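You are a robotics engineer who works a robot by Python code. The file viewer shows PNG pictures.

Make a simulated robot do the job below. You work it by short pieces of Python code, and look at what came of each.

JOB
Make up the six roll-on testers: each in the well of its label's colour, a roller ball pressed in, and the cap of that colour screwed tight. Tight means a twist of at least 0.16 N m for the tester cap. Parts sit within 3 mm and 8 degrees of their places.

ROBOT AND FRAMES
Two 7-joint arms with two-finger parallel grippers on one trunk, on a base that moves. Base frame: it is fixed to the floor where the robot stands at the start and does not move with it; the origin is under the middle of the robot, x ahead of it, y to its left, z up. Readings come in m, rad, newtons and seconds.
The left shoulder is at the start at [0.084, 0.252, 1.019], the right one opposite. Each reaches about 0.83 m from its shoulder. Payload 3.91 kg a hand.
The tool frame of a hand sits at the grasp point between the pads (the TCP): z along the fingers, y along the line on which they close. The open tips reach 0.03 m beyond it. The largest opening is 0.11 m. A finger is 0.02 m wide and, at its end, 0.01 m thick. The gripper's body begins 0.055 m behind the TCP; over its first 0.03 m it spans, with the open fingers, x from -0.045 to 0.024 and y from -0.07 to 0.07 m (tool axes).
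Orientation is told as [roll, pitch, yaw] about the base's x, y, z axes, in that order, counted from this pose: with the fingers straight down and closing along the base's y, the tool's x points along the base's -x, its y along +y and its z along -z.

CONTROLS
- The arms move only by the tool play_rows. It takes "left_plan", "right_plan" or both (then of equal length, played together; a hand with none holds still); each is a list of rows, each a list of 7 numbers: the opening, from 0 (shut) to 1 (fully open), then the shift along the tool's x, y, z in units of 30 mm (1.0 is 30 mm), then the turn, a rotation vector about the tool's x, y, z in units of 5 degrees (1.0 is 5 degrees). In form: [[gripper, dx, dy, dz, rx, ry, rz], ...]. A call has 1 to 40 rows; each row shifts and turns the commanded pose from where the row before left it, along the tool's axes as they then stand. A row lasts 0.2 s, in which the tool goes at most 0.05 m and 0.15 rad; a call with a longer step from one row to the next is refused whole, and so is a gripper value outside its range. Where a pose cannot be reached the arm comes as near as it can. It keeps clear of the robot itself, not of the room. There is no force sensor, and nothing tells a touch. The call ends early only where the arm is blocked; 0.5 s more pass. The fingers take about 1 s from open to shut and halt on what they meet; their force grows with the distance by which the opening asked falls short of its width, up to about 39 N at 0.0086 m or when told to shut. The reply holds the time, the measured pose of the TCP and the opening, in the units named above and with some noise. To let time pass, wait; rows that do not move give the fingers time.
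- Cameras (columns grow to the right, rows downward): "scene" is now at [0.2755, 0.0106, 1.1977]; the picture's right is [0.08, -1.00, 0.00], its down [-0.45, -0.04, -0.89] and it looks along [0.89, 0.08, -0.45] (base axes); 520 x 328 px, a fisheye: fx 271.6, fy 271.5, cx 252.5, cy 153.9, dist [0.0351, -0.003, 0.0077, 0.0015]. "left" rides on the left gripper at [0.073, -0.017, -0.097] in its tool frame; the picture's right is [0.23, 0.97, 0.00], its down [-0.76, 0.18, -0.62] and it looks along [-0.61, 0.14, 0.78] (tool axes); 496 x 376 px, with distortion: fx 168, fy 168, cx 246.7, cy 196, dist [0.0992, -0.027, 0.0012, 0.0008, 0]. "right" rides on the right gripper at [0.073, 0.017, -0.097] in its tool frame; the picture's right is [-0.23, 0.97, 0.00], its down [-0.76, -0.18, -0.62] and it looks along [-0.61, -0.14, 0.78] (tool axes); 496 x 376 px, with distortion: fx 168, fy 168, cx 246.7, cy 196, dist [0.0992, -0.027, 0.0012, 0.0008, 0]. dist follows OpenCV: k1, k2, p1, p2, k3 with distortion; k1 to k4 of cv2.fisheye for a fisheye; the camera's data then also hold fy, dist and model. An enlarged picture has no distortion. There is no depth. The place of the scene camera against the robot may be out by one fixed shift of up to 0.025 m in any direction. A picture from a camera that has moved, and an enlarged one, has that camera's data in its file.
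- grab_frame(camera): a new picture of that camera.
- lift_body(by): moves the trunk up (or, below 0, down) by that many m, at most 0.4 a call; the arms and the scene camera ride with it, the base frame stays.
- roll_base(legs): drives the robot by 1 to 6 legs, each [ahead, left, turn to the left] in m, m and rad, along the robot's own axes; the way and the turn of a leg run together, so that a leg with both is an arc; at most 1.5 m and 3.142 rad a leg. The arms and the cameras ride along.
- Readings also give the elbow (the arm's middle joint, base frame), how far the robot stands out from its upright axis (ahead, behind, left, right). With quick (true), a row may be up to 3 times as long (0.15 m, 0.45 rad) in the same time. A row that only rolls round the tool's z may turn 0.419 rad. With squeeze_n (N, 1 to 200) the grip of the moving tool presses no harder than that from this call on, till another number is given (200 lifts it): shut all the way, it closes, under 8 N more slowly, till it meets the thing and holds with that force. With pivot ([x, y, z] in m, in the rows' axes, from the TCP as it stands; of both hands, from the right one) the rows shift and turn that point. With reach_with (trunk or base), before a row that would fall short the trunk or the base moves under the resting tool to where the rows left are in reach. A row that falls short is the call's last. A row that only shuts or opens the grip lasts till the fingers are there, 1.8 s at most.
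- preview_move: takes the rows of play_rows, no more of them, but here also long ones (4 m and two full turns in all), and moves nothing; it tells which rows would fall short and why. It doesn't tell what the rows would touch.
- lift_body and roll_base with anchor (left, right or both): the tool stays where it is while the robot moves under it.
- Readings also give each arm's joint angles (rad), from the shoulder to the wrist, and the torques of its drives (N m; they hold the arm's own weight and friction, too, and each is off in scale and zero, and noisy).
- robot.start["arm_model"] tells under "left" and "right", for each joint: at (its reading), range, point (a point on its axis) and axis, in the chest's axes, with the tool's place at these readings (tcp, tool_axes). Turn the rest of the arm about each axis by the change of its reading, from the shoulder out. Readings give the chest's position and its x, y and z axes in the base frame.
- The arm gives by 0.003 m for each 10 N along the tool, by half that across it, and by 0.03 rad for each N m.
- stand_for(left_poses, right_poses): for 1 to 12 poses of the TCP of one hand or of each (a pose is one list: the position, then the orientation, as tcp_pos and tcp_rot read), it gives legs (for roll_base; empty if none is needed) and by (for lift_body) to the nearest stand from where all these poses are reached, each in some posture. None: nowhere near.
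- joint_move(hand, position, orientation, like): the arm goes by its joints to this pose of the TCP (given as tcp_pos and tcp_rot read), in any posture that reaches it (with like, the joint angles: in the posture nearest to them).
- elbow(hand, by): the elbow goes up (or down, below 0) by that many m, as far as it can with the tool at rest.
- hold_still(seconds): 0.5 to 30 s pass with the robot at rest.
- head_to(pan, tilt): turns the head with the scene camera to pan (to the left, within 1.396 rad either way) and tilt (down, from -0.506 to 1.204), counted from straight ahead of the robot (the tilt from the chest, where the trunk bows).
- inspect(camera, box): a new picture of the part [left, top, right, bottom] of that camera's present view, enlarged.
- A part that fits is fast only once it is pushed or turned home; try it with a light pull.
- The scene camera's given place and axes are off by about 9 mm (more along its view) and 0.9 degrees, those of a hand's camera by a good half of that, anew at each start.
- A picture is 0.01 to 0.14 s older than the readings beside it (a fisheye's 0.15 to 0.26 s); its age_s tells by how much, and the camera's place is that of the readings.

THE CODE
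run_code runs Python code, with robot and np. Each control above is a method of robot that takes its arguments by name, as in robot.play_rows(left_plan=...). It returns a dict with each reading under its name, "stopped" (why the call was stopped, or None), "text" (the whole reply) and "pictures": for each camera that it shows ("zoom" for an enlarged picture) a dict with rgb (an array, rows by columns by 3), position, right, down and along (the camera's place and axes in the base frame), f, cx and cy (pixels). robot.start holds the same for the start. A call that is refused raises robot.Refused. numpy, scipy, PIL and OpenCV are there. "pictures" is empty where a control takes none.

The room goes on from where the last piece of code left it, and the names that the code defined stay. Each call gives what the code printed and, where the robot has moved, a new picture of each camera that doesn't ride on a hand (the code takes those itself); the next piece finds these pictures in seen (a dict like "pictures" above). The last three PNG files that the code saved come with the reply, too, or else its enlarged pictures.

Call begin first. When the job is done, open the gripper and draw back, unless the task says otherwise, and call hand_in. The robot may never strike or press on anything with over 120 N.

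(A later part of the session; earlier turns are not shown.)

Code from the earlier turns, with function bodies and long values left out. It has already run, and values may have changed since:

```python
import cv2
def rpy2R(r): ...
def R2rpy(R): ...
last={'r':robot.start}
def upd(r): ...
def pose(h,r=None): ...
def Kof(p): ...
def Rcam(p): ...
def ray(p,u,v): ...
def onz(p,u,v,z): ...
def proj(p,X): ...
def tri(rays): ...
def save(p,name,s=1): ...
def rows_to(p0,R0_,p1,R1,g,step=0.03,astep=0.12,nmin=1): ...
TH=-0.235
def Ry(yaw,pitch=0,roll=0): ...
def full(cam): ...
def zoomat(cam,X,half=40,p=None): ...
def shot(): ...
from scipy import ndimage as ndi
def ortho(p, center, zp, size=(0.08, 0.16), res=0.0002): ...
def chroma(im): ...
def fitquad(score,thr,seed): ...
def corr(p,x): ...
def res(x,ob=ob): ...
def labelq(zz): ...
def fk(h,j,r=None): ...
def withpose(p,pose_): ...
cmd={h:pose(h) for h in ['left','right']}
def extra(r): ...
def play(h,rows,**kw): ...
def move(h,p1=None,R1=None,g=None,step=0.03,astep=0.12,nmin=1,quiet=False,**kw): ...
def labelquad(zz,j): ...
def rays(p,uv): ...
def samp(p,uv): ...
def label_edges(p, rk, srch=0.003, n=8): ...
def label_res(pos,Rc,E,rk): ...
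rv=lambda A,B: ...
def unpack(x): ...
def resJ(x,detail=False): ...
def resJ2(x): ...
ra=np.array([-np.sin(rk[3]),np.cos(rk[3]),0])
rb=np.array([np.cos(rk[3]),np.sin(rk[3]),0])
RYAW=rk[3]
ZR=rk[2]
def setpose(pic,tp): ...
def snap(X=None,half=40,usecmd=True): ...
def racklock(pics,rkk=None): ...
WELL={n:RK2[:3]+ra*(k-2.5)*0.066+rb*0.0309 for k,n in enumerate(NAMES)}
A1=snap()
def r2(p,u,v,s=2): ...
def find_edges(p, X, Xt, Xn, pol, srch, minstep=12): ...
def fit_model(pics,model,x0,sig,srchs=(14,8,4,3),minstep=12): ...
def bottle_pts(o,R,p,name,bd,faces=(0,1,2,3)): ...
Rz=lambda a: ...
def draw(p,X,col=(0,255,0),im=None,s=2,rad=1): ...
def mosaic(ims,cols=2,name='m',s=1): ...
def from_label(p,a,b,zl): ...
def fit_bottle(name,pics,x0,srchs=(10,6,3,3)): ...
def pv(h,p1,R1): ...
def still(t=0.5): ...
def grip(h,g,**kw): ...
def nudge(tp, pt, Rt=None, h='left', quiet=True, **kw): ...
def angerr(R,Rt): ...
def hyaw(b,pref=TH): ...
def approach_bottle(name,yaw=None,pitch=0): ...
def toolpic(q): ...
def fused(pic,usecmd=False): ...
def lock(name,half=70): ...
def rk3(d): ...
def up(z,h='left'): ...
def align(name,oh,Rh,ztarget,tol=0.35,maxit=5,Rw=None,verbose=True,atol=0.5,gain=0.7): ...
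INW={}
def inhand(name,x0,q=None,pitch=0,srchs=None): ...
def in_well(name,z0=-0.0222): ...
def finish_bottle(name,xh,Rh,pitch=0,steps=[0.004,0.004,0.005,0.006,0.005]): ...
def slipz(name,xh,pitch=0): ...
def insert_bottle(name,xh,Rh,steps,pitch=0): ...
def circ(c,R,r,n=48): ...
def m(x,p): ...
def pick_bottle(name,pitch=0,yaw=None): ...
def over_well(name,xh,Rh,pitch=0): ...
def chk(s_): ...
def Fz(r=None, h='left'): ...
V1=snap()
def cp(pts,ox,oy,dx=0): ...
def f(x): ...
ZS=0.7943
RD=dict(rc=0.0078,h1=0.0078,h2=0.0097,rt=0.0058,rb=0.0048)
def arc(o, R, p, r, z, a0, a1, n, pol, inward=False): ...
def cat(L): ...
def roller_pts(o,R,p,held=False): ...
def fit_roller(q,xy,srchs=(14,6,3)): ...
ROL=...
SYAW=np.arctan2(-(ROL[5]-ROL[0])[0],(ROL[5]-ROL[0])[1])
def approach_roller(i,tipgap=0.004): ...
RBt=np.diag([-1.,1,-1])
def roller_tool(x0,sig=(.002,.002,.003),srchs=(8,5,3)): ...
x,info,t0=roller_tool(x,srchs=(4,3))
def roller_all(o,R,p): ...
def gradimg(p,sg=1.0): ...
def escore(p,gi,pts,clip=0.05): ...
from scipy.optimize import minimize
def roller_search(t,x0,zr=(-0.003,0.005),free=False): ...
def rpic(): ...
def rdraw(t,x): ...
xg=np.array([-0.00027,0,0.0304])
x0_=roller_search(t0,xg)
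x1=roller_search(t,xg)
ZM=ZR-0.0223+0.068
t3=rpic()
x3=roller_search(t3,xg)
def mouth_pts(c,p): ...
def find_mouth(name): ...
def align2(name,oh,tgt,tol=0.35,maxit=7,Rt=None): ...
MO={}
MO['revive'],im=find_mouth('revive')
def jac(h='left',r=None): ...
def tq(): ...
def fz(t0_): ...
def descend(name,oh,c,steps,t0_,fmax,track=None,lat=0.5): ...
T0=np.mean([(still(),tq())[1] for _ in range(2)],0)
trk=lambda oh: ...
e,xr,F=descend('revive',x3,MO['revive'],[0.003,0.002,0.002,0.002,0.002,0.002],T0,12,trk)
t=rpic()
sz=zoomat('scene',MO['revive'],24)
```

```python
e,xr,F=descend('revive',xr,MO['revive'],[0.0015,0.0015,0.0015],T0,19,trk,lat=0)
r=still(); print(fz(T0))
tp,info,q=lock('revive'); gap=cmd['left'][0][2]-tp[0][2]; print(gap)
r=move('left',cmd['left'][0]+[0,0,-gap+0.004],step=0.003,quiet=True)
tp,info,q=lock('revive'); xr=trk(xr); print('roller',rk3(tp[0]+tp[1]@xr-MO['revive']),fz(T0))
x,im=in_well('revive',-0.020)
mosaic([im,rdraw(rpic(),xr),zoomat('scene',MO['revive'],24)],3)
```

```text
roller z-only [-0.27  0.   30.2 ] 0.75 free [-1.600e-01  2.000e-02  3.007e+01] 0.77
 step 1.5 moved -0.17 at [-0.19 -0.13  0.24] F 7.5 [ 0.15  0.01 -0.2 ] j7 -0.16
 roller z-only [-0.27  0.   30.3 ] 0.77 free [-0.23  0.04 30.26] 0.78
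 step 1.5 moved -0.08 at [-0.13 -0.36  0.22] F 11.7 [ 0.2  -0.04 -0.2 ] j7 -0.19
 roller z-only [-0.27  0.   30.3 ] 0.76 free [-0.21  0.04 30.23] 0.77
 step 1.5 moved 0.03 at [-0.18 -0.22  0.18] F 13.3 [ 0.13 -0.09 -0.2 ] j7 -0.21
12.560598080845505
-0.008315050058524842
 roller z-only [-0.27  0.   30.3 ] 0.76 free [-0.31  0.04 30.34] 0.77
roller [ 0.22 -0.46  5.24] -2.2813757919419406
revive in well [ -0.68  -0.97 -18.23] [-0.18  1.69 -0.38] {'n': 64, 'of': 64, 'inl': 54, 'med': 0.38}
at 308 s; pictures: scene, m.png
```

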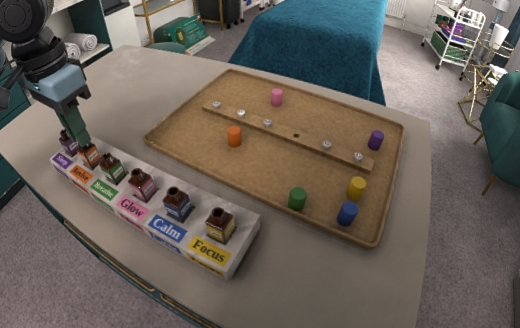

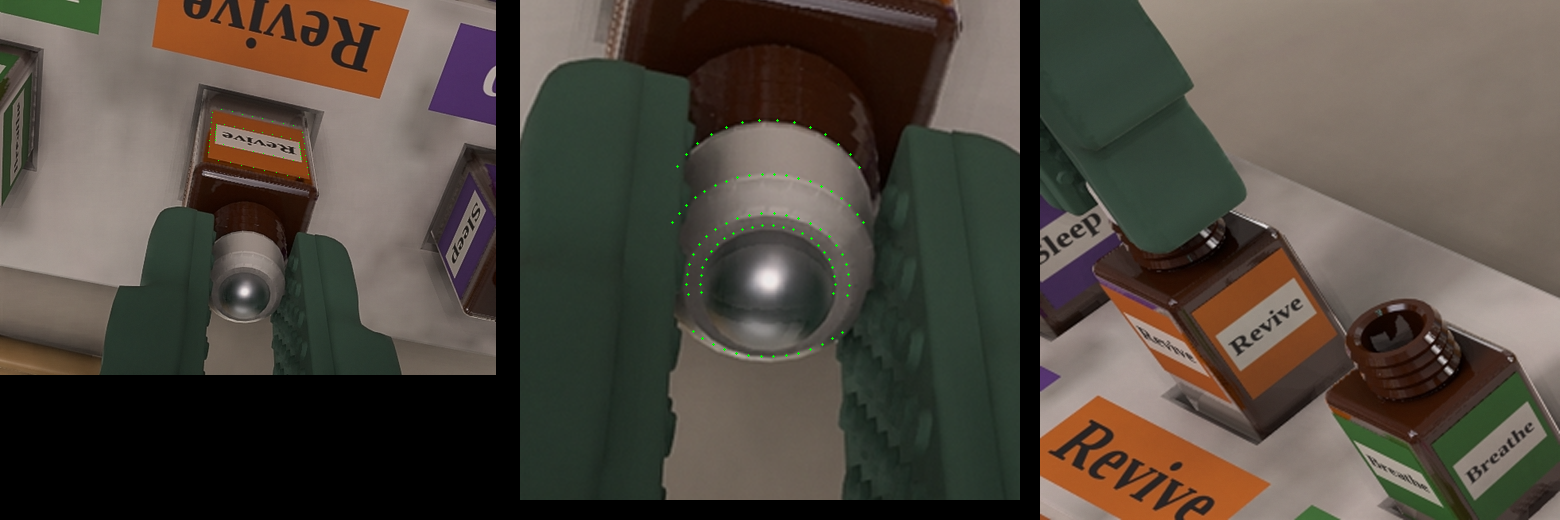

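```python
def release_up(name,g,dz=0.04):
    tp,info,q=lock(name); gap=cmd['left'][0][2]-tp[0][2]
    if gap<-0.002: move('left',cmd['left'][0]+[0,0,-gap-0.002],step=0.004,quiet=True)
    grip('left',g); still(); move('left',cmd['left'][0]+[0,0,dz],step=0.012,quiet=True)
def check_roller(name):
    tp,info,q=lock(name); q2=setpose(snap(np.r_[WELL[name][:2],ZM+0.002],32),tp); gi=gradimg(q2); c0=np.r_[WELL[name][:2],ZM]
    g=np.arange(-0.0012,0.00121,0.00015); S=np.array([[escore(q2,gi,roller_all(c0+a*rb+b*ra,np.eye(3),q2)) for b in g] for a in g]); i,j=np.unravel_index(S.argmax(),S.shape)
    c=c0+g[i]*rb+g[j]*ra; print(name,'roller at',rk3(c-c0),round(S.max(),2)); return c,draw(q2,roller_all(c,np.eye(3),q2)[0])[125:625,250:750]
e,xr,F=descend('revive',xr,MO['revive'],[0.004,0.003,0.002],T0,5,None)
release_up('revive',0.028/0.11)
INW['revive'],im=in_well('revive'); MO['revive'],im2=check_roller('revive')
mosaic([im2,zoomat('scene',MO['revive'],24)],2)
```

```text
step 4.0 moved 2.81 at [ 0.45 -0.3   2.44] F -1.0 [ 0.15  0.14 -0.23] j7 -0.24
 step 3.0 moved 2.25 at [ 0.4  -0.25  0.19] F 1.9 [ 0.17  0.03 -0.21] j7 -0.21
 step 2.0 moved 0.0 at [ 0.02 -0.07  0.2 ] F 8.3 [ 0.02 -0.24 -0.2 ] j7 -0.12
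revive in well [ 2.000e-02 -6.200e-01 -2.275e+01] [-0.23  0.29 -0.2 ] {'n': 63, 'of': 64, 'inl': 57, 'med': 0.13}
revive roller at [ 0.3  -0.45  0.  ] 0.88
at 312 s; pictures: scene, m.png
```

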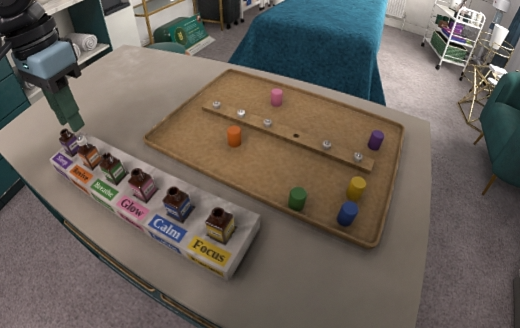

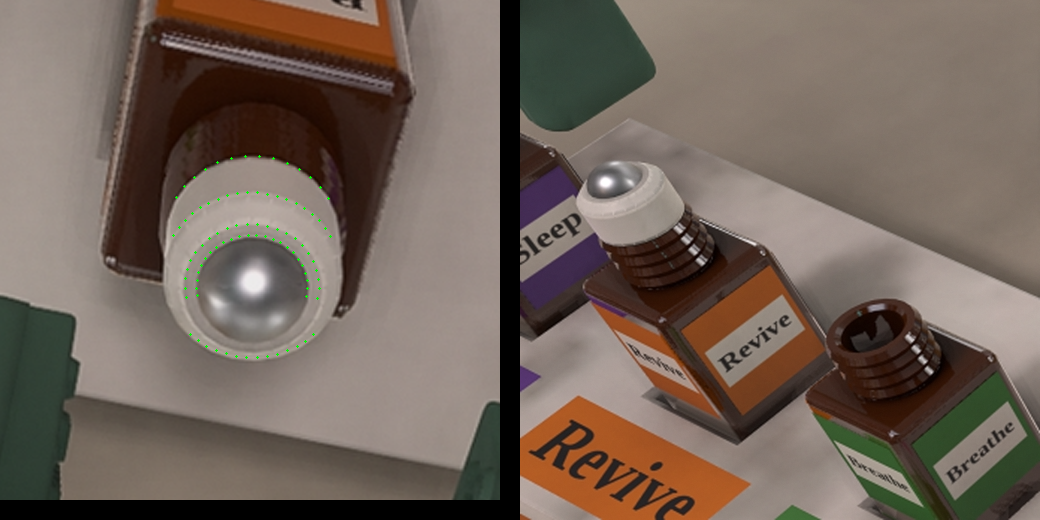

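```python
def pick_roller(i):
    up(0.93); Rt=Ry(SYAW); xy=ROL[i]
    r=move('left',np.r_[xy,0.93],Rt,g=0.03/0.11,quiet=True); assert not r['bad']
    r=move('left',np.r_[xy,ZS+0.03+0.025],Rt,step=0.025,quiet=True); assert not r['bad']
    q=snap(np.r_[xy,ZS+0.005],32); xy,info,im=fit_roller(q,xy,(22,12,6,3)); print(' far',xy.round(4),info); assert info['inl']>30
    r=nudge(q['tp'],np.r_[xy,ZS+0.03+0.005],Rt,step=0.01)
    tp=snap()['tp']; x=tp[1].T@(np.r_[xy,ZS]-tp[0]); T=tq()
    for it in range(8):
        x,info,t=roller_tool(x,srchs=(12,6,3)); print(' in tool',(x*1000).round(2),info['inl'],round(fz(T),1)); assert info['inl']>30
        if abs(x[0])<0.001 and abs(x[1])<0.0006 and x[2]<0.0309: break
        dz=min(x[2]-0.0304,0.003); dd=np.r_[0.7*x[:2],dz]
        move('left',cmd['left'][0]+pose('left')[1]@dd,step=0.003,quiet=True); x=x-dd
    if fz(T)>2: move('left',cmd['left'][0]+[0,0,0.0007],quiet=True); x,info,t=roller_tool(x)
    w=grip('left',0,squeeze_n=25); w=still()['left_grip_width']; print(' w',w); assert 0.013<w<0.016
    move('left',cmd['left'][0]+[0,0,0.014],step=0.004,quiet=True); move('left',cmd['left'][0]+[0,0,0.02],step=0.01,quiet=True)
    t=rpic(); xr=roller_search(t,x); return xr,rdraw(t,xr)
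def carry_roller(name,xr):
    up(0.93); p0=cmd['left'][0]; p1=np.r_[WELL[name][:2],0.93]
    r=move('left',(p0+p1)/2,step=0.02,quiet=True); r=move('left',p1,Ry(RYAW),step=0.02,quiet=True); assert not r['bad']
    t=rpic(); x2=roller_search(t,xr); MO[name],im=find_mouth(name)
    return x2,rdraw(t,x2),im
def seat_roller(name,xr):
    tp,e,q=align2(name,xr,MO[name]+[0,0,0.0095],tol=0.45); assert np.abs(e[:2]).max()<0.9
    T0=np.mean([(still(),tq())[1] for _ in range(2)],0)
    e,xr,F=descend(name,xr,MO[name],[0.003,0.002,0.002,0.002],T0,5,None)
    assert e[2]<0.003, 'early contact'
    e,xr,F=descend(name,xr,MO[name],[0.002]*6,T0,14,None,lat=0); still()
    xr=roller_search(rpic(),xr,(-0.003,0.002))
    tp,info,q=lock(name); print(' seated at',rk3(tp[0]+tp[1]@xr-MO[name])); gap=cmd['left'][0][2]-tp[0][2]
    r=move('left',cmd['left'][0]+[0,0,-gap+0.003],step=0.003,quiet=True)
    tp,info,q=lock(name); e=tp[0]+tp[1]@xr-MO[name]; print(' pulled',rk3(e))
    x,im=in_well(name,-0.0226+e[2]); fast=x[2]+0.0226>0.5*e[2] and e[2]>0.002; print(' FAST' if fast else ' NOT FAST')
    e,xr,F=descend(name,xr,MO[name],[e[2]+0.0005,0.002,0.0015],T0,4,None)
    assert fast
    release_up(name,0.028/0.11)
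    INW[name],im_=in_well(name); MO[name],im2=check_roller(name)
    return im,im2
xr,im1=pick_roller(5)
x2,im2,im3=carry_roller('sleep',xr)
assert abs(x2[2]-xr[2])<0.0006
im4,im5=seat_roller('sleep',x2)
mosaic([im2,im4,im5,zoomat('scene',MO['sleep'],24)],4,s=0.7)
```

```text
far [0.8986 0.2137] {'n': 60, 'of': 60, 'inl': 52, 'med': 0.32}
 in tool [ 0.49  1.42 34.93] 56 0.0
 in tool [-0.45  1.47 30.82] 57 -0.7
 in tool [-0.39  0.23 31.08] 57 0.1
 in tool [2.00e-02 1.50e-01 3.12e+01] 56 0.4
 in tool [ 0.06  0.25 30.36] 55 0.6
 w 0.0144
 roller z-only [ 0.06  0.15 30.26] 0.68 free [-0.1   0.16 30.47] 0.68
 roller z-only [ 0.06  0.15 30.66] 0.68 free [ 0.18  0.11 30.48] 0.69
sleep mouth [1.  0.8 0. ] 0.77 label fit [  0.21   0.6  -22.83]
  err [-1.24  1.94 27.51] [-0.16  0.07 -0.25] 60 0.013
  err [ 0.08 -0.99  0.31] [-0.08  0.08 -0.3 ] 52 0.013
  err [ 0.07 -0.8  -0.01] [-0.09  0.08 -0.29] 52 0.007
  err [-0.11 -0.38  0.17] [-0.11  0.06 -0.29] 52 0.011
 step 3.0 moved 1.63 at [0.59 0.52 7.88] F 0.2 [-0.12  0.11 -0.26] j7 -0.22
 step 2.0 moved 1.48 at [0.74 0.43 6.4 ] F 1.3 [-0.16  0.08 -0.29] j7 -0.23
 step 2.0 moved 2.61 at [-0.29 -0.06  3.79] F 0.2 [-0.13  0.11 -0.27] j7 -0.2
 step 2.0 moved 1.6 at [-0.37 -0.04  2.2 ] F 0.4 [-0.15  0.08 -0.28] j7 -0.15
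 step 2.0 moved 2.17 at [-0.35 -0.04  0.03] F 1.4 [-0.17  0.14 -0.29] j7 -0.16
 step 2.0 moved 0.54 at [-0.41 -0.01 -0.51] F 5.3 [-0.18 -0.03 -0.3 ] j7 -0.2
 step 2.0 moved -0.08 at [-0.5  -0.03 -0.43] F 9.1 [-0.1  -0.22 -0.26] j7 -0.17
 step 2.0 moved 0.08 at [-0.42 -0.11 -0.5 ] F 13.3 [-0.07 -0.25 -0.23] j7 -0.13
 step 2.0 moved 0.0 at [-0.38 -0.22 -0.5 ] F 17.7 [-0.02 -0.35 -0.21] j7 -0.17
 roller z-only [ 0.06  0.15 30.66] 0.74 free [ 0.3   0.08 30.28] 0.76
 seated at [-0.32 -0.24 -0.51]
 pulled [-0.75 -0.06  4.35]
sleep in well [-1.000e-02  6.200e-01 -1.773e+01] [ 0.17 -0.13  0.1 ] {'n': 46, 'of': 64, 'inl': 44, 'med': 0.13}
 FAST
 step 4.8 moved 3.87 at [-0.69  0.09  0.48] F -1.5 [-0.1   0.16 -0.27] j7 -0.2
 step 2.0 moved 0.64 at [-0.51  0.12 -0.16] F 3.1 [ 0.04  0.26 -0.22] j7 -0.11
 step 1.5 moved 0.12 at [-0.37  0.03 -0.28] F 6.1 [ 0.03  0.26 -0.23] j7 -0.21
sleep in well [ -0.05   0.24 -22.9 ] [-0.65  0.93 -0.12] {'n': 54, 'of': 64, 'inl': 47, 'med': 0.33}
sleep roller at [0.75 0.75 0.  ] 0.87
at 341 s; pictures: scene, m.png
```

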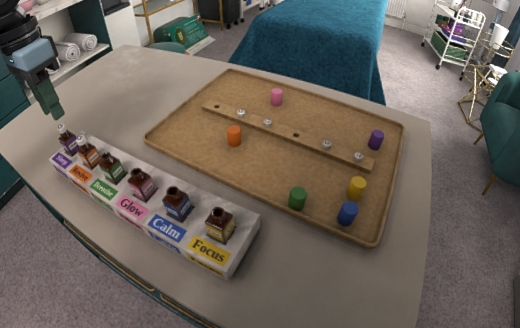

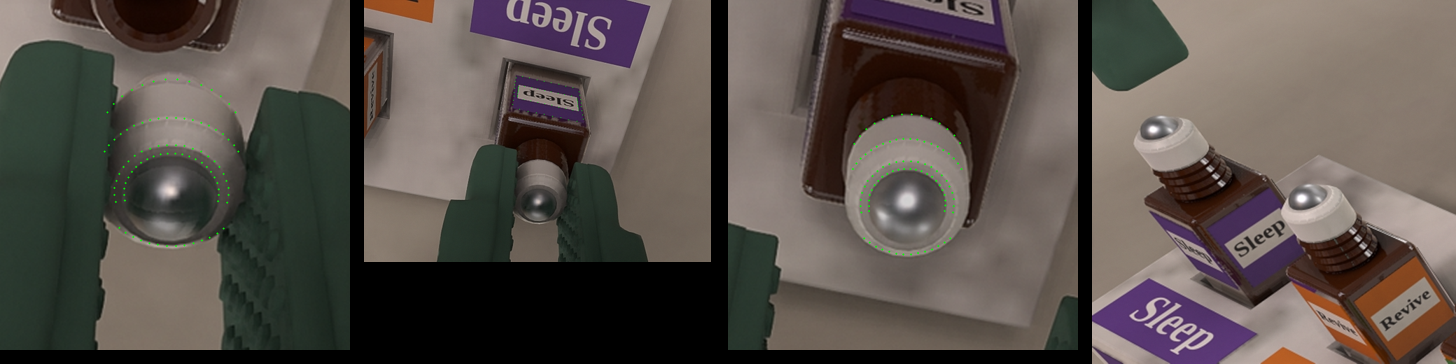

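```python
def do_roller(i,name):
    xr,im1=pick_roller(i)
    x2,im2,im3=carry_roller(name,xr)
    if abs(x2[2]-xr[2])>0.0007:
        mosaic([im1,im2,zoomat('scene',pose('left')[0]-[0,0,0.03],24)],3); globals()['x2']=x2; raise Exception('slip')
    im4,im5=seat_roller(name,x2)
    return [im4,im5,zoomat('scene',MO[name],24)]
a=do_roller(4,'breathe'); b=do_roller(3,'glow'); mosaic(a+b,3,s=0.7)
```

```text
far [0.8798 0.1576] {'n': 60, 'of': 60, 'inl': 55, 'med': 0.36}
 in tool [-0.11 -0.5  34.84] 57 0.0
 in tool [-0.42 -0.17 32.02] 56 -0.5
 in tool [-0.25 -0.13 30.19] 56 0.8
 w 0.0144
 roller z-only [-0.25  0.15 30.59] 0.69 free [-0.1   0.16 30.4 ] 0.71
 roller z-only [-0.25  0.15 31.09] 0.71 free [-0.48  0.14 31.53] 0.72
breathe mouth [0.  0.5 0. ] 0.8 label fit [ -0.56   0.29 -22.53]
  err [-1.08  2.75 27.55] [ 0.2  -0.12 -0.2 ] 85 0.019
  err [ 0.13 -1.48  1.52] [ 0.21 -0.15 -0.21] 73 0.011
  err [ 0.1  -0.32 -0.19] [ 0.21 -0.1  -0.2 ] 73 0.013
 step 3.0 moved 1.59 at [1.11 0.07 7.41] F 0.5 [ 0.21 -0.11 -0.21] j7 -0.16
 step 2.0 moved 2.47 at [ 0.71 -0.14  4.93] F 1.4 [ 0.2  -0.17 -0.2 ] j7 -0.21
 step 2.0 moved 2.19 at [-0.65  0.18  2.75] F 1.1 [ 0.19 -0.19 -0.2 ] j7 -0.21
 step 2.0 moved 1.85 at [0.27 0.33 0.92] F 1.3 [ 0.19 -0.12 -0.18] j7 -0.17
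 step 2.0 moved 1.83 at [-0.18  0.4  -0.92] F 3.9 [ 0.21 -0.14 -0.21] j7 -0.15
 step 2.0 moved 0.03 at [-0.13  0.16 -0.96] F 8.2 [ 0.19 -0.23 -0.2 ] j7 -0.18
 step 2.0 moved 0.02 at [-0.2   0.18 -0.98] F 12.6 [ 0.13 -0.34 -0.2 ] j7 -0.2
 step 2.0 moved 0.01 at [-0.22  0.11 -1.  ] F 17.1 [ 0.11 -0.47 -0.2 ] j7 -0.18
 roller z-only [-0.25  0.15 30.89] 0.78 free [4.200e-01 1.000e-02 2.981e+01] 0.79
 seated at [ 0.03  0.06 -0.76]
 pulled [0.06 0.09 4.23]
breathe in well [ -0.45   0.66 -17.5 ] [ 0.31 -0.06  0.2 ] {'n': 47, 'of': 64, 'inl': 44, 'med': 0.08}
 FAST
 step 4.7 moved 4.15 at [0.3  0.   0.07] F 0.8 [ 0.12 -0.15 -0.22] j7 -0.22
 step 2.0 moved 0.62 at [ 0.2   0.05 -0.55] F 5.6 [ 0.14 -0.25 -0.2 ] j7 -0.21
breathe in well [ -0.8    0.61 -22.85] [-0.19  0.46  0.04] {'n': 55, 'of': 64, 'inl': 49, 'med': 0.2}
breathe roller at [-0.3   0.75  0.  ] 0.86
 far [0.8619 0.0996] {'n': 60, 'of': 60, 'inl': 54, 'med': 0.31}
 in tool [-0.74  0.69 36.05] 58 0.0
 in tool [ 0.32  0.13 32.83] 54 0.4
 in tool [ 0.07 -0.09 30.95] 53 0.6
 in tool [-0.29 -0.64 30.82] 54 1.3
 in tool [-0.25 -0.45 30.47] 52 -0.3
 w 0.0143
 roller z-only [-0.25  0.3  31.07] 0.69 free [-0.    0.18 30.59] 0.7
 roller z-only [-0.25  0.15 31.47] 0.7 free [-0.13  0.15 31.27] 0.71
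glow mouth [ 0.5 -0.4  0. ] 0.78 label fit [  0.08  -0.51 -22.5 ]
  err [-1.39  4.2  25.82] [ 0.06 -0.   -0.28] 76 0.015
  err [ 0.3  -0.42  3.54] [ 0.1   0.1  -0.31] 72 0.012
  err [-0.33  0.59 -2.83] [ 0.11  0.05 -0.28] 67 0.012
  err [ 0.13 -0.88  0.76] [ 0.06  0.07 -0.33] 71 0.015
  err [-0.1  -0.75  0.79] [ 0.1   0.07 -0.31] 68 0.013
  err [ 0.05 -0.08  0.37] [ 0.11  0.03 -0.33] 72 0.016
 step 3.0 moved 3.13 at [-0.41 -0.2   6.22] F 0.4 [ 0.09  0.06 -0.31] j7 -0.24
 step 2.0 moved 2.17 at [0.74 0.38 4.03] F 0.6 [ 0.11  0.07 -0.33] j7 -0.1
 step 2.0 moved 1.76 at [0.1  0.04 2.27] F 0.7 [ 0.08  0.03 -0.3 ] j7 -0.15
 step 2.0 moved 2.11 at [-0.15 -0.11  0.18] F 0.6 [ 0.07  0.05 -0.3 ] j7 -0.19
 step 2.0 moved 1.49 at [-0.1  -0.11 -1.33] F 2.3 [ 0.1   0.04 -0.3 ] j7 -0.2
 step 2.0 moved 0.1 at [-0.07 -0.18 -1.43] F 8.0 [ 0.08 -0.07 -0.3 ] j7 -0.21
 step 2.0 moved -0.02 at [-0.07 -0.19 -1.43] F 10.2 [ 0.1  -0.18 -0.28] j7 -0.22
 step 2.0 moved 0.02 at [-0.03 -0.23 -1.45] F 14.3 [ 0.09 -0.28 -0.27] j7 -0.17
 roller z-only [-0.25  0.15 31.57] 0.76 free [-0.44  0.23 31.88] 0.76
 seated at [ 0.08 -0.24 -1.62]
 pulled [0.26 0.17 2.53]
glow in well [  0.23  -0.48 -22.53] [ 0.16  0.03 -0.13] {'n': 64, 'of': 64, 'inl': 64, 'med': 0.06}
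 NOT FAST
 step 3.0 moved 1.71 at [0.57 0.08 0.81] F 1.0 [ 0.13 -0.02 -0.29] j7 -0.14
 step 2.0 moved 1.66 at [-0.69  0.42 -0.84] F 1.7 [ 0.09 -0.11 -0.29] j7 -0.23
 step 1.5 moved 0.72 at [-0.48  0.28 -1.58] F 5.5 [ 0.22 -0.13 -0.24] j7 -0.14
Traceback (most recent call last):
  File "code62", line 9, in <module>
    a=do_roller(4,'breathe'); b=do_roller(3,'glow'); mosaic(a+b,3,s=0.7)
                                ~~~~~~~~~^^^^^^^^^^
  File "code62", line 7, in do_roller
    im4,im5=seat_roller(name,x2)
            ~~~~~~~~~~~^^^^^^^^^
  File "code61", line 35, in seat_roller
    assert fast
           ^^^^
AssertionError
at 396 s; pictures: scene, 1592_zoom.png, 1594_zoom.png, 1597_zoom.png
```

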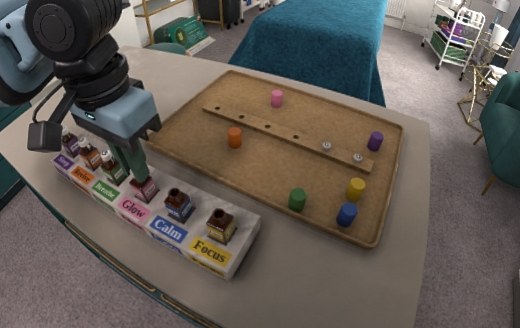

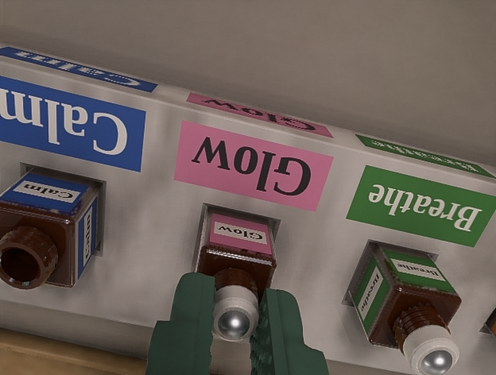

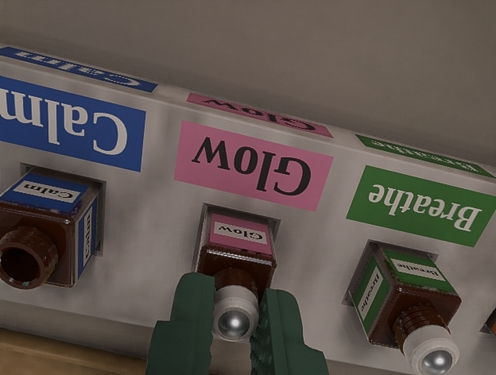

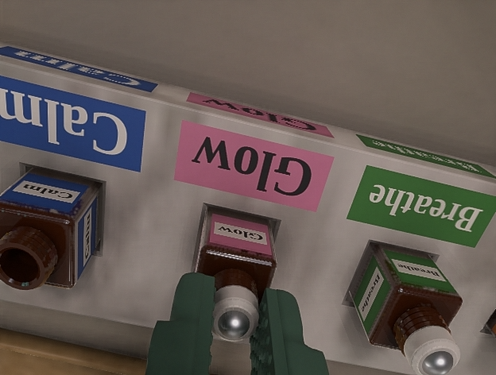

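```python
def press_test(name,fmax=19,regrip=True):
    tp,info,q=lock(name); gap=cmd['left'][0][2]-tp[0][2]
    if gap<-0.001: move('left',cmd['left'][0]+[0,0,-gap-0.001],step=0.003,quiet=True)
    if regrip:
        grip('left',0.022/0.11); still()
        tp,info,q=lock(name); move('left',cmd['left'][0]+(MO[name]+[0,0,0.032]-tp[0])*[0.7,0.7,1],step=0.003,quiet=True)
        c,im0=check_roller(name)
        w=grip('left',0,squeeze_n=25); still()
    tp,info,q=lock(name); oh=tp[1].T@(MO[name]-tp[0]); print(' grip at',(oh*1000).round(2),last['r']['left_grip_width'])
    T0=np.mean([(still(),tq())[1] for _ in range(2)],0)
    e,_,F=descend(name,oh,MO[name],[0.003,0.003,0.002,0.002,0.002,0.002],T0,fmax,None,lat=0); still()
    tp,info,q=lock(name); z0=tp[0][2]; gap=cmd['left'][0][2]-tp[0][2]
    r=move('left',cmd['left'][0]+[0,0,-gap+0.003],step=0.003,quiet=True)
    tp,info,q=lock(name); h=tp[0][2]-z0
    x,im=in_well(name,-0.0226+h); fast=x[2]+0.0226>0.5*h and h>0.002; print(' lifted',round(h*1000,1),'FAST' if fast else 'NOT FAST')
    e,_,F=descend(name,oh,MO[name],[h+0.0005,0.002,0.0015],T0,4,None)
    return fast,im
fast,im=press_test('glow')
assert fast
release_up('glow',0.028/0.11)
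INW['glow'],im_=in_well('glow'); MO['glow'],im2=check_roller('glow')
mosaic([im,im2,zoomat('scene',(MO['glow']+MO['breathe'])/2,30)],3,s=0.8)
```

```text
glow roller at [-0.45 -0.3   0.  ] 0.76
 grip at [ 0.98  0.56 32.23] 0.0144
 step 3.0 moved -0.12 at [-0.15  0.34  0.11] F 5.4 [-0.   -0.07 -0.31] j7 -0.26
 step 3.0 moved -0.08 at [0.33 0.43 0.19] F 13.3 [ 0.01 -0.25 -0.28] j7 -0.14
 step 2.0 moved 0.03 at [0.21 0.44 0.14] F 18.6 [-0.02 -0.55 -0.27] j7 -0.14
 step 2.0 moved 1.9 at [ 0.1   0.39 -1.77] F 18.9 [-0.1  -0.53 -0.23] j7 -0.21
 step 2.0 moved 0.57 at [ 0.29  0.39 -2.33] F 21.6 [-0.01 -0.45 -0.24] j7 -0.12
glow in well [ -0.24  -0.5  -18.65] [ 0.43 -0.86  0.03] {'n': 64, 'of': 64, 'inl': 64, 'med': 0.05}
 lifted 3.8 FAST
 step 4.3 moved 3.33 at [-0.71  0.09 -1.68] F -0.1 [ 0.17 -0.06 -0.29] j7 -0.19
 step 2.0 moved 0.44 at [-0.67  0.17 -2.13] F 5.7 [ 0.16 -0.07 -0.29] j7 -0.17
glow in well [ -0.26  -0.44 -22.66] [ 0.22 -0.32  0.05] {'n': 58, 'of': 64, 'inl': 56, 'med': 0.11}
glow roller at [-0.45 -0.6   0.  ] 0.88
at 409 s; pictures: scene, m.png
```

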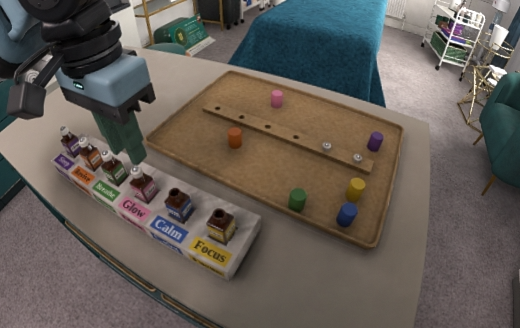

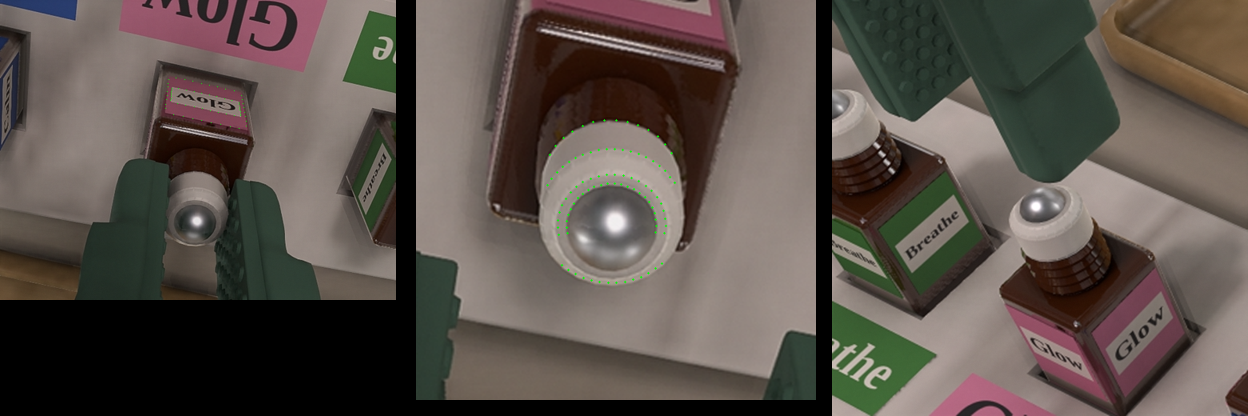

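```python
def seat_roller(name,xr):
    tp,e,q=align2(name,xr,MO[name]+[0,0,0.0105],tol=0.45); assert np.abs(e[:2]).max()<0.9
    T0=np.mean([(still(),tq())[1] for _ in range(2)],0)
    e,xr,F=descend(name,xr,MO[name],[0.003,0.002,0.002,0.002,0.002],T0,5,None)
    assert e[2]<0.003, 'early contact'
    e,xr,F=descend(name,xr,MO[name],[0.002]*3,T0,5,None,lat=0)
    fast,im=press_test(name,17); assert fast
    release_up(name,0.028/0.11)
    INW[name],im_=in_well(name); MO[name],im2=check_roller(name)
    return im,im2
a=do_roller(1,'calm'); mosaic(a,3,s=0.7)
```

```text
far [ 0.8259 -0.0146] {'n': 60, 'of': 60, 'inl': 56, 'med': 0.35}
 in tool [-0.14  0.98 34.15] 50 0.0
 in tool [-0.42 -0.29 30.64] 49 0.3
 w 0.0142
 roller z-only [-0.42 -0.15 29.84] 0.63 free [ 0.66 -0.39 28.01] 0.67
 roller z-only [-0.42  0.   30.24] 0.76 free [ 0.37 -0.28 28.92] 0.77
calm mouth [ 0.1 -0.   0. ] 0.78 label fit [ -0.08   0.11 -22.65]
  err [-0.32  3.56 24.78] [ 0.07 -0.17 -0.31] 71 0.022
  err [0.35 0.6  2.53] [ 0.11 -0.19 -0.31] 57 0.021
  err [-0.31 -0.17  0.43] [ 0.23 -0.13 -0.28] 65 0.023
 step 3.0 moved 2.63 at [-0.04 -0.54  8.02] F 1.8 [ 0.16 -0.13 -0.31] j7 -0.18
 step 2.0 moved 1.94 at [-0.19 -0.55  6.08] F 1.7 [ 0.17 -0.18 -0.31] j7 -0.15
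 step 2.0 moved 2.17 at [-0.27 -0.58  3.9 ] F 1.2 [ 0.16 -0.15 -0.32] j7 -0.14
 step 2.0 moved 2.26 at [0.19 0.67 1.65] F 0.3 [ 0.17 -0.04 -0.28] j7 -0.14
 step 2.0 moved 0.77 at [-0.01  0.15  0.88] F 2.3 [ 0.12 -0.16 -0.33] j7 -0.21
 step 2.0 moved 0.21 at [-0.52 -0.07  0.67] F 7.6 [-0.14 -0.27 -0.36] j7 -0.14
calm roller at [-0.45  0.3   0.  ] 0.78
 grip at [-0.94  0.13 31.88] 0.0147
 step 3.0 moved 0.07 at [ 0.22  0.19 -0.05] F 6.0 [-0.02 -0.19 -0.35] j7 -0.17
 step 3.0 moved 0.07 at [ 0.45 -0.21 -0.13] F 12.3 [ 0.15 -0.32 -0.27] j7 -0.21
 step 2.0 moved 0.02 at [ 0.34 -0.06 -0.15] F 17.3 [-0.01 -0.48 -0.29] j7 -0.15
calm in well [ -0.07   0.2  -18.16] [0.2  0.04 0.01] {'n': 63, 'of': 64, 'inl': 61, 'med': 0.18}
 lifted 4.2 FAST
 step 4.7 moved 3.55 at [ 0.33 -0.41  0.08] F 0.5 [ 0.03 -0.23 -0.35] j7 -0.2
 step 2.0 moved 0.43 at [ 0.45 -0.37 -0.35] F 4.0 [ 0.04 -0.21 -0.31] j7 -0.19
calm in well [ -0.48   0.41 -22.97] [0.32 0.07 0.11] {'n': 59, 'of': 64, 'inl': 51, 'med': 0.11}
calm roller at [-0.45  0.15  0.  ] 0.88
at 441 s; pictures: scene, m.png
```

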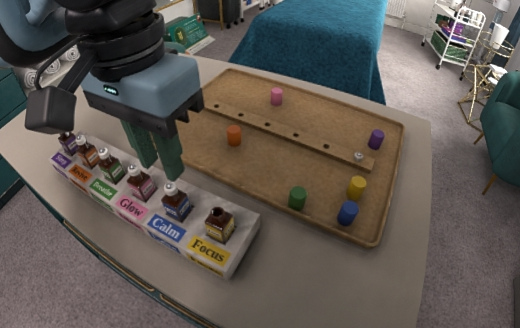

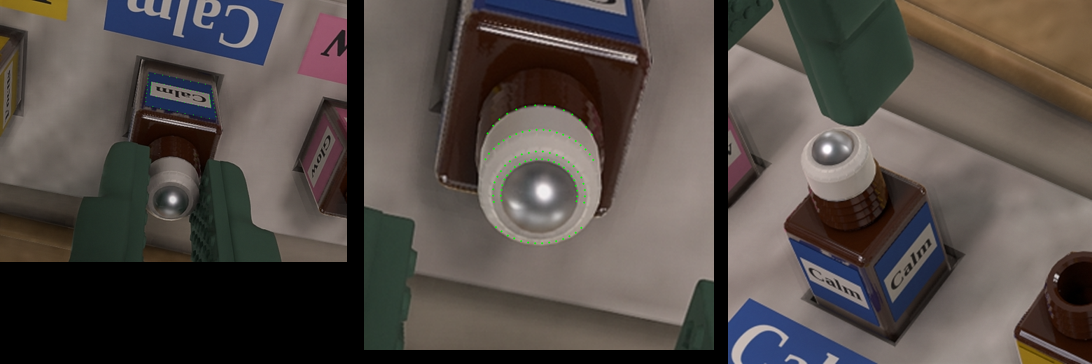

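```python
a=do_roller(0,'focus'); mosaic(a,3,s=0.7)
```

```text
far [ 0.8081 -0.0719] {'n': 57, 'of': 60, 'inl': 53, 'med': 0.38}
 in tool [-0.53  1.12 34.79] 45 0.0
 in tool [ 1.55  0.77 33.  ] 42 -0.5
 in tool [ 0.3   0.29 30.24] 48 -0.4
 w 0.0141
 roller z-only [ 0.3   0.15 29.94] 0.65 free [ 0.1   0.15 30.34] 0.66
 roller z-only [ 0.3   0.   30.24] 0.7 free [ 1.3  -0.2  28.51] 0.77
focus mouth [0.5 0.  0. ] 0.75 label fit [0. 0. 0.]
  err [-1.4   2.1  26.31] [ 0.23 -0.1   0.05] 45 0.022
  err [-0.73  0.69  3.9 ] [ 0.01  0.01 -0.06] 45 0.019
  err [-0.45 -0.3  -1.59] [ 0.1   0.11 -0.02] 46 0.014
  err [ 0.34  0.   -0.31] [ 0.02  0.04 -0.02] 44 0.017
 step 3.0 moved 3.11 at [-0.1   0.82  7.58] F -0.1 [ 0.01  0.08 -0.06] j7 -0.14
 step 2.0 moved 1.34 at [0.04 0.51 6.24] F 0.3 [-0.03  0.07 -0.07] j7 -0.16
 step 2.0 moved 2.17 at [0.1  0.53 4.07] F 0.1 [-0.02  0.04 -0.06] j7 -0.18
 step 2.0 moved 2.05 at [0.11 0.52 2.02] F 0.8 [-0.02  0.1  -0.06] j7 -0.16
 step 2.0 moved 1.77 at [-0.71  0.24  0.26] F 3.2 [-0.1  -0.08 -0.06] j7 -0.25
 step 2.0 moved 0.11 at [-0.46  0.25  0.12] F 8.3 [-0.12 -0.09 -0.09] j7 -0.17
focus roller at [0.15 0.3  0.  ] 0.75
 grip at [ 0.1   0.15 32.29] 0.0143
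 step 3.0 moved -0.14 at [ 0.25 -0.24  0.16] F 9.6 [ 0.08 -0.13 -0.05] j7 -0.2
 step 3.0 moved 0.04 at [ 0.44 -0.34  0.11] F 16.5 [ 0.08 -0.21 -0.04] j7 -0.15
 step 2.0 moved 1.07 at [ 0.56 -0.38 -0.96] F 16.5 [-0.06 -0.26 -0.03] j7 -0.17
 step 2.0 moved 0.83 at [ 0.64 -0.37 -1.81] F 20.2 [-0.05 -0.27 -0.01] j7 -0.18
focus in well [  0.27  -0.63 -17.  ] [ 0.27  0.48 -0.05] {'n': 64, 'of': 64, 'inl': 63, 'med': 0.07}
 lifted 5.3 FAST
 step 5.8 moved 4.57 at [-0.32 -0.29 -1.36] F 1.2 [-0.05 -0.11 -0.08] j7 -0.2
 step 2.0 moved 0.66 at [-0.36  0.11 -2.02] F 8.4 [-0.08 -0.2  -0.03] j7 -0.22
focus in well [-6.400e-01 -2.000e-02 -2.226e+01] [ 0.02 -0.02 -0.05] {'n': 60, 'of': 64, 'inl': 57, 'med': 0.07}
focus roller at [-0.45  0.    0.  ] 0.87
at 475 s; pictures: scene, m.png
```

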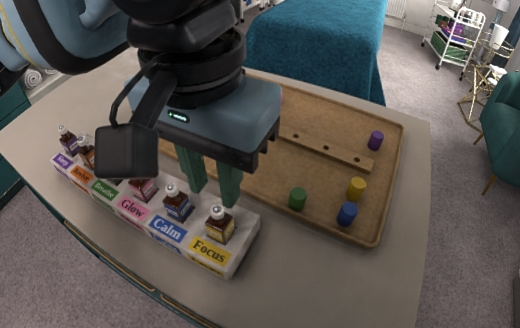

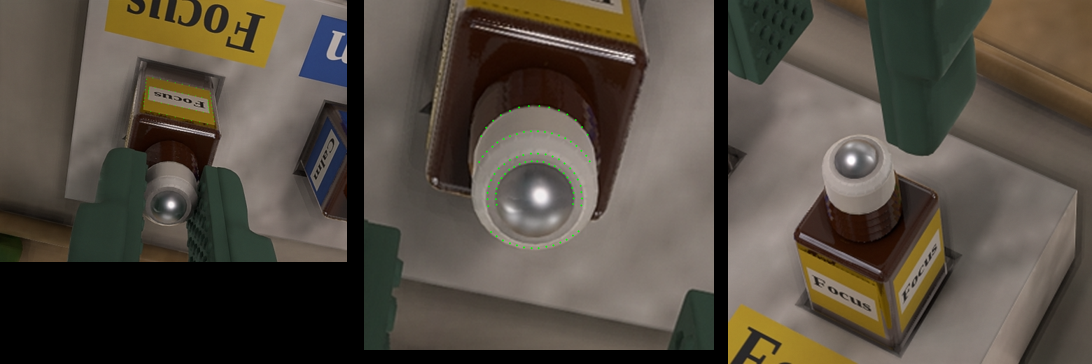

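```python
up(0.93); OC=np.array([0.81,0.152,0.80])
r=move('left',[0.745,0.17,0.93],Ry(TH),g=0.06/0.11,quiet=True); r=move('left',[0.755,0.165,0.865],Ry(TH,-0.4),quiet=True); still(); C1=snap(OC,36)
r=move('left',[0.83,0.15,0.885],Ry(TH),quiet=True); still(); C2=snap(OC,36); C2f=snap()
mosaic([C1,C2],2,s=1.5)
```

```text
at 480 s; pictures: scene, m.png
```

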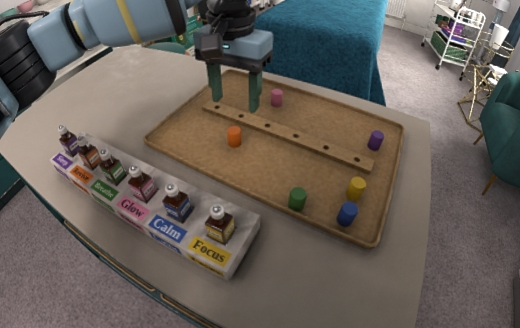

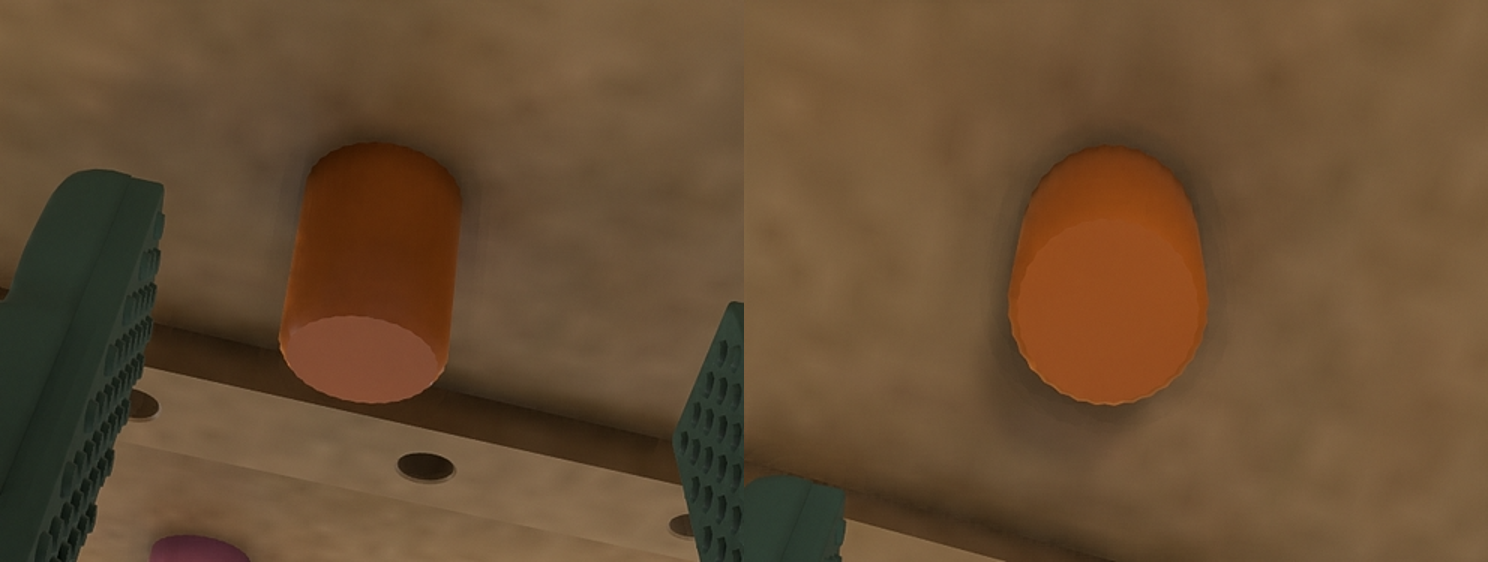

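```python
CCOL={'revive':(150,65,15),'focus':(160,125,20),'calm':(35,55,115),'glow':(165,80,110),'breathe':(50,95,40),'sleep':(75,35,100)}
def cap_pts(o,R,p,cd,name,bg=(100,72,45),sides=True,top=True):
    r,h,rt=cd; col=np.array(CCOL[name],float); bg=np.array(bg,float)
    pol=bg/bg.sum()-col/col.sum(); pol=pol-(pol@(col+bg))*(col+bg)/((col+bg)@(col+bg))
    L=[arc(o,R,p,r,0,-65,65,24,pol),arc(o,R,p,rt,h,145,215,14,pol)]
    if top: L.append(arc(o,R,p,rt,h,-70,70,20,-(col+30)))
    if sides:
        zax=R[:,2]; d=p['position']-o; e1=d-zax*(d@zax); D=np.linalg.norm(e1); e1/=D; e2=np.cross(zax,e1); a=np.arccos(r/D)
        for sg in (1,-1):
            rad=np.cos(a)*e1+sg*np.sin(a)*e2; n=10; zz=np.linspace(0.1,0.85,n)[:,None]*h
            L.append((o+r*rad+zz*zax,np.tile(zax,(n,1)),np.tile(rad,(n,1)),np.tile(pol,(n,1)),np.ones(n,bool)))
    return cat(L)
X,e=tri([r2(C1,363,359,1.5),r2(C2,1108-744,310,1.5)]); print(X,e)
m=lambda x,p: cap_pts(np.r_[x[:3]],np.eye(3),p,x[3:],'revive')
x,info=fit_model([C1,C2],m,[X[0],X[1],0.7845,0.0125,X[2]-0.7845,0.0115],[.002]*6,srchs=(10,6,3,3),minstep=4); print((x*1000).round(2),info)
mosaic([draw(c,m(x,c)[0])[100:650,250:750] for c in (C1,C2)],2)
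CD=x[3:].copy(); ZC=x[2]; CAP={'revive':x[:2].copy()}
for k,(p,u,v) in {'calm':(A1,247,37),'breathe':(A1,408,77),'focus':(A1,263,166),'glow':(A1,524,424),'sleep':(V1,192,401)}.items():
    CAP[k]=onz(p,(u+.5)/2-.5,(v+.5)/2-.5,ZC+CD[1])[:2]; print(k,CAP[k].round(4),pv('left',np.r_[CAP[k],0.825],Ry(TH))[:100])
```

```text
[0.80989759 0.15152364 0.8154667 ] [0.00043592168726703, 0.0004359216872669578]
[810.31 151.14 783.38  12.64  32.26  11.49] {'n': 141, 'of': 156, 'inl': 88, 'med': 0.58}
calm [ 0.6852 -0.0475] every row is in reach
breathe [0.6989 0.0271] every row is in reach
focus [ 0.7356 -0.0635] every row is in reach
glow [0.945 0.096] every row is in reach
sleep [ 0.8558 -0.1092] left hand would fall short: row 6 (row 6: the arm would meet the robot's body; short by 0.014 m and
at 480 s; pictures: scene, m.png
```

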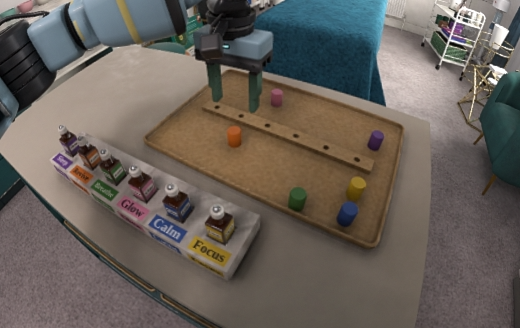

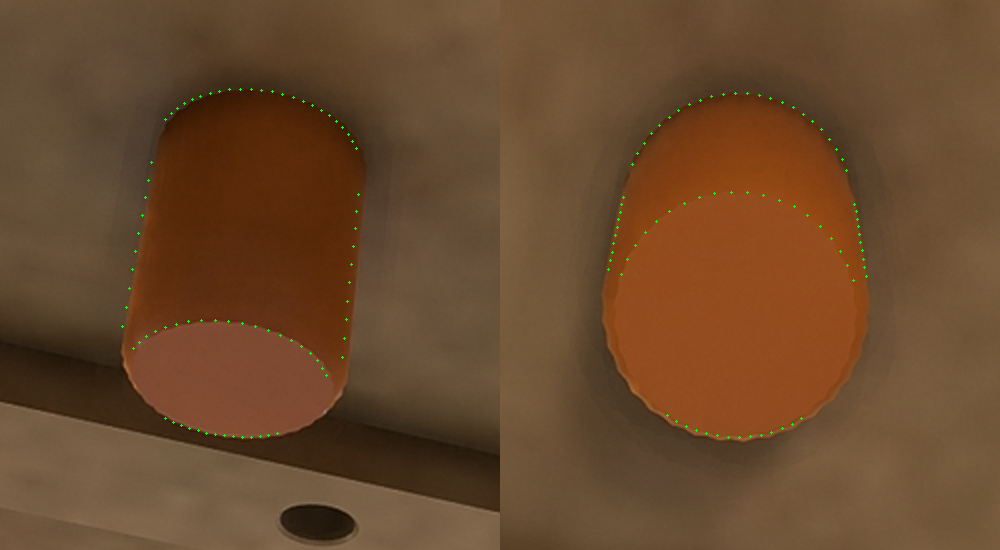

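```python
ZC=0.7838; CD=np.array([0.0126,0.0318,0.0115])
def fit_cap(name,q,xy,srchs=(14,6,3)):
    m=lambda x,p: cap_pts(np.r_[x,ZC],np.eye(3),p,CD,name)
    x,info=fit_model([q],m,xy,[.004,.004],srchs=srchs,minstep=3); return x,info,draw(q,m(x,q)[0],s=1,rad=0)
def cap_all(o,R,p):
    z=(0,0,0); return cat([arc(o,R,p,CD[0],0,-60,60,24,z),arc(o,R,p,CD[2],CD[1],-75,75,24,z),arc(o,R,p,CD[2]+0.0003,CD[1],140,220,16,z)])
def cpic():
    tp=pose('left'); return toolpic(snap(tp[0]+tp[1]@[0,0,0.022],42))
def cap_search(t,x0,zr=(-0.003,0.005)):
    gi=gradimg(t); best=(-1,None)
    for dy in [-0.0004,-0.0002,0,0.0002,0.0004]:
        for dz in np.arange(zr[0],zr[1],0.0001):
            x=np.array([x0[0],dy,x0[2]+dz]); s=escore(t,gi,cap_all(x,RBt,t),0.03)
            if s>best[0]: best=(s,x)
    print(' cap z-only',(best[1]*1000).round(2),round(best[0],2)); return best[1]
def cdraw(t,x): return draw(t,cap_all(x,RBt,t)[0],s=1,rad=0)
def pick_cap(name,yaw=TH,pitch=0,sq=25,op=0.042):
    up(0.94); Rt=Ry(yaw,pitch); xy=CAP[name]
    r=move('left',np.r_[xy,0.94],Rt,g=op/0.11,quiet=True); assert not r['bad']
    r=move('left',np.r_[xy,ZC+0.08],Rt,step=0.025,quiet=True); assert not r['bad']
    q=snap(np.r_[xy,ZC+0.016],38); xy,info,im=fit_cap(name,q,xy,(24,12,6,3)); print(' far',xy.round(4),info); save(im,'m'); assert info['inl']>40
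    r=nudge(q['tp'],np.r_[xy,ZC+0.040],Rt,step=0.012); assert not r['bad']
    for it in range(5):
        q=snap(np.r_[xy,ZC+0.016],42); xy,info,im=fit_cap(name,q,xy); tp=q['tp']; d=tp[1].T@(np.r_[xy,ZC]-tp[0])
        print(' in tool',(d*1000).round(2),angerr(tp[1],Rt),info)
        if (abs(d[0])<0.0005 and abs(d[1])<0.0008) or it==4: break
        move('left',cmd['left'][0]+0.75*(tp[1]@np.r_[d[:2],0]),quiet=True)
    CAP[name]=xy
    w=grip('left',0,squeeze_n=sq); w=still()['left_grip_width']; print(' w',w); assert 0.022<w<0.027
    move('left',cmd['left'][0]+[0,0,0.015],step=0.008,quiet=True); move('left',cmd['left'][0]+[0,0,0.03],step=0.015,quiet=True)
    t=cpic(); xc=cap_search(t,d); return xc,im,cdraw(t,xc)
def carry_cap(name,xc):
    up(0.945); p0=cmd['left'][0]; p1=np.r_[WELL[name][:2],0.945]
    r=move('left',(p0+p1)/2,step=0.02,quiet=True); r=move('left',p1,Ry(RYAW),step=0.02,quiet=True); assert not r['bad']
    t=cpic(); x2=cap_search(t,xc); return x2,cdraw(t,x2)
xc,im0,im1=pick_cap('revive')
xc2,im2=carry_cap('revive',xc)
mosaic([im0,im1,im2],3)
```

```text
far [0.8103 0.1519] {'n': 77, 'of': 78, 'inl': 60, 'med': 0.33}
 in tool [-0.28 -0.5  38.95] [-0.02 -0.04  0.1 ] {'n': 72, 'of': 78, 'inl': 54, 'med': 0.51}
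 w 0.0245
 cap z-only [-0.28  0.   38.45] 0.86
 cap z-only [-0.28 -0.2  38.25] 0.87
at 492 s; pictures: scene, m.png
```

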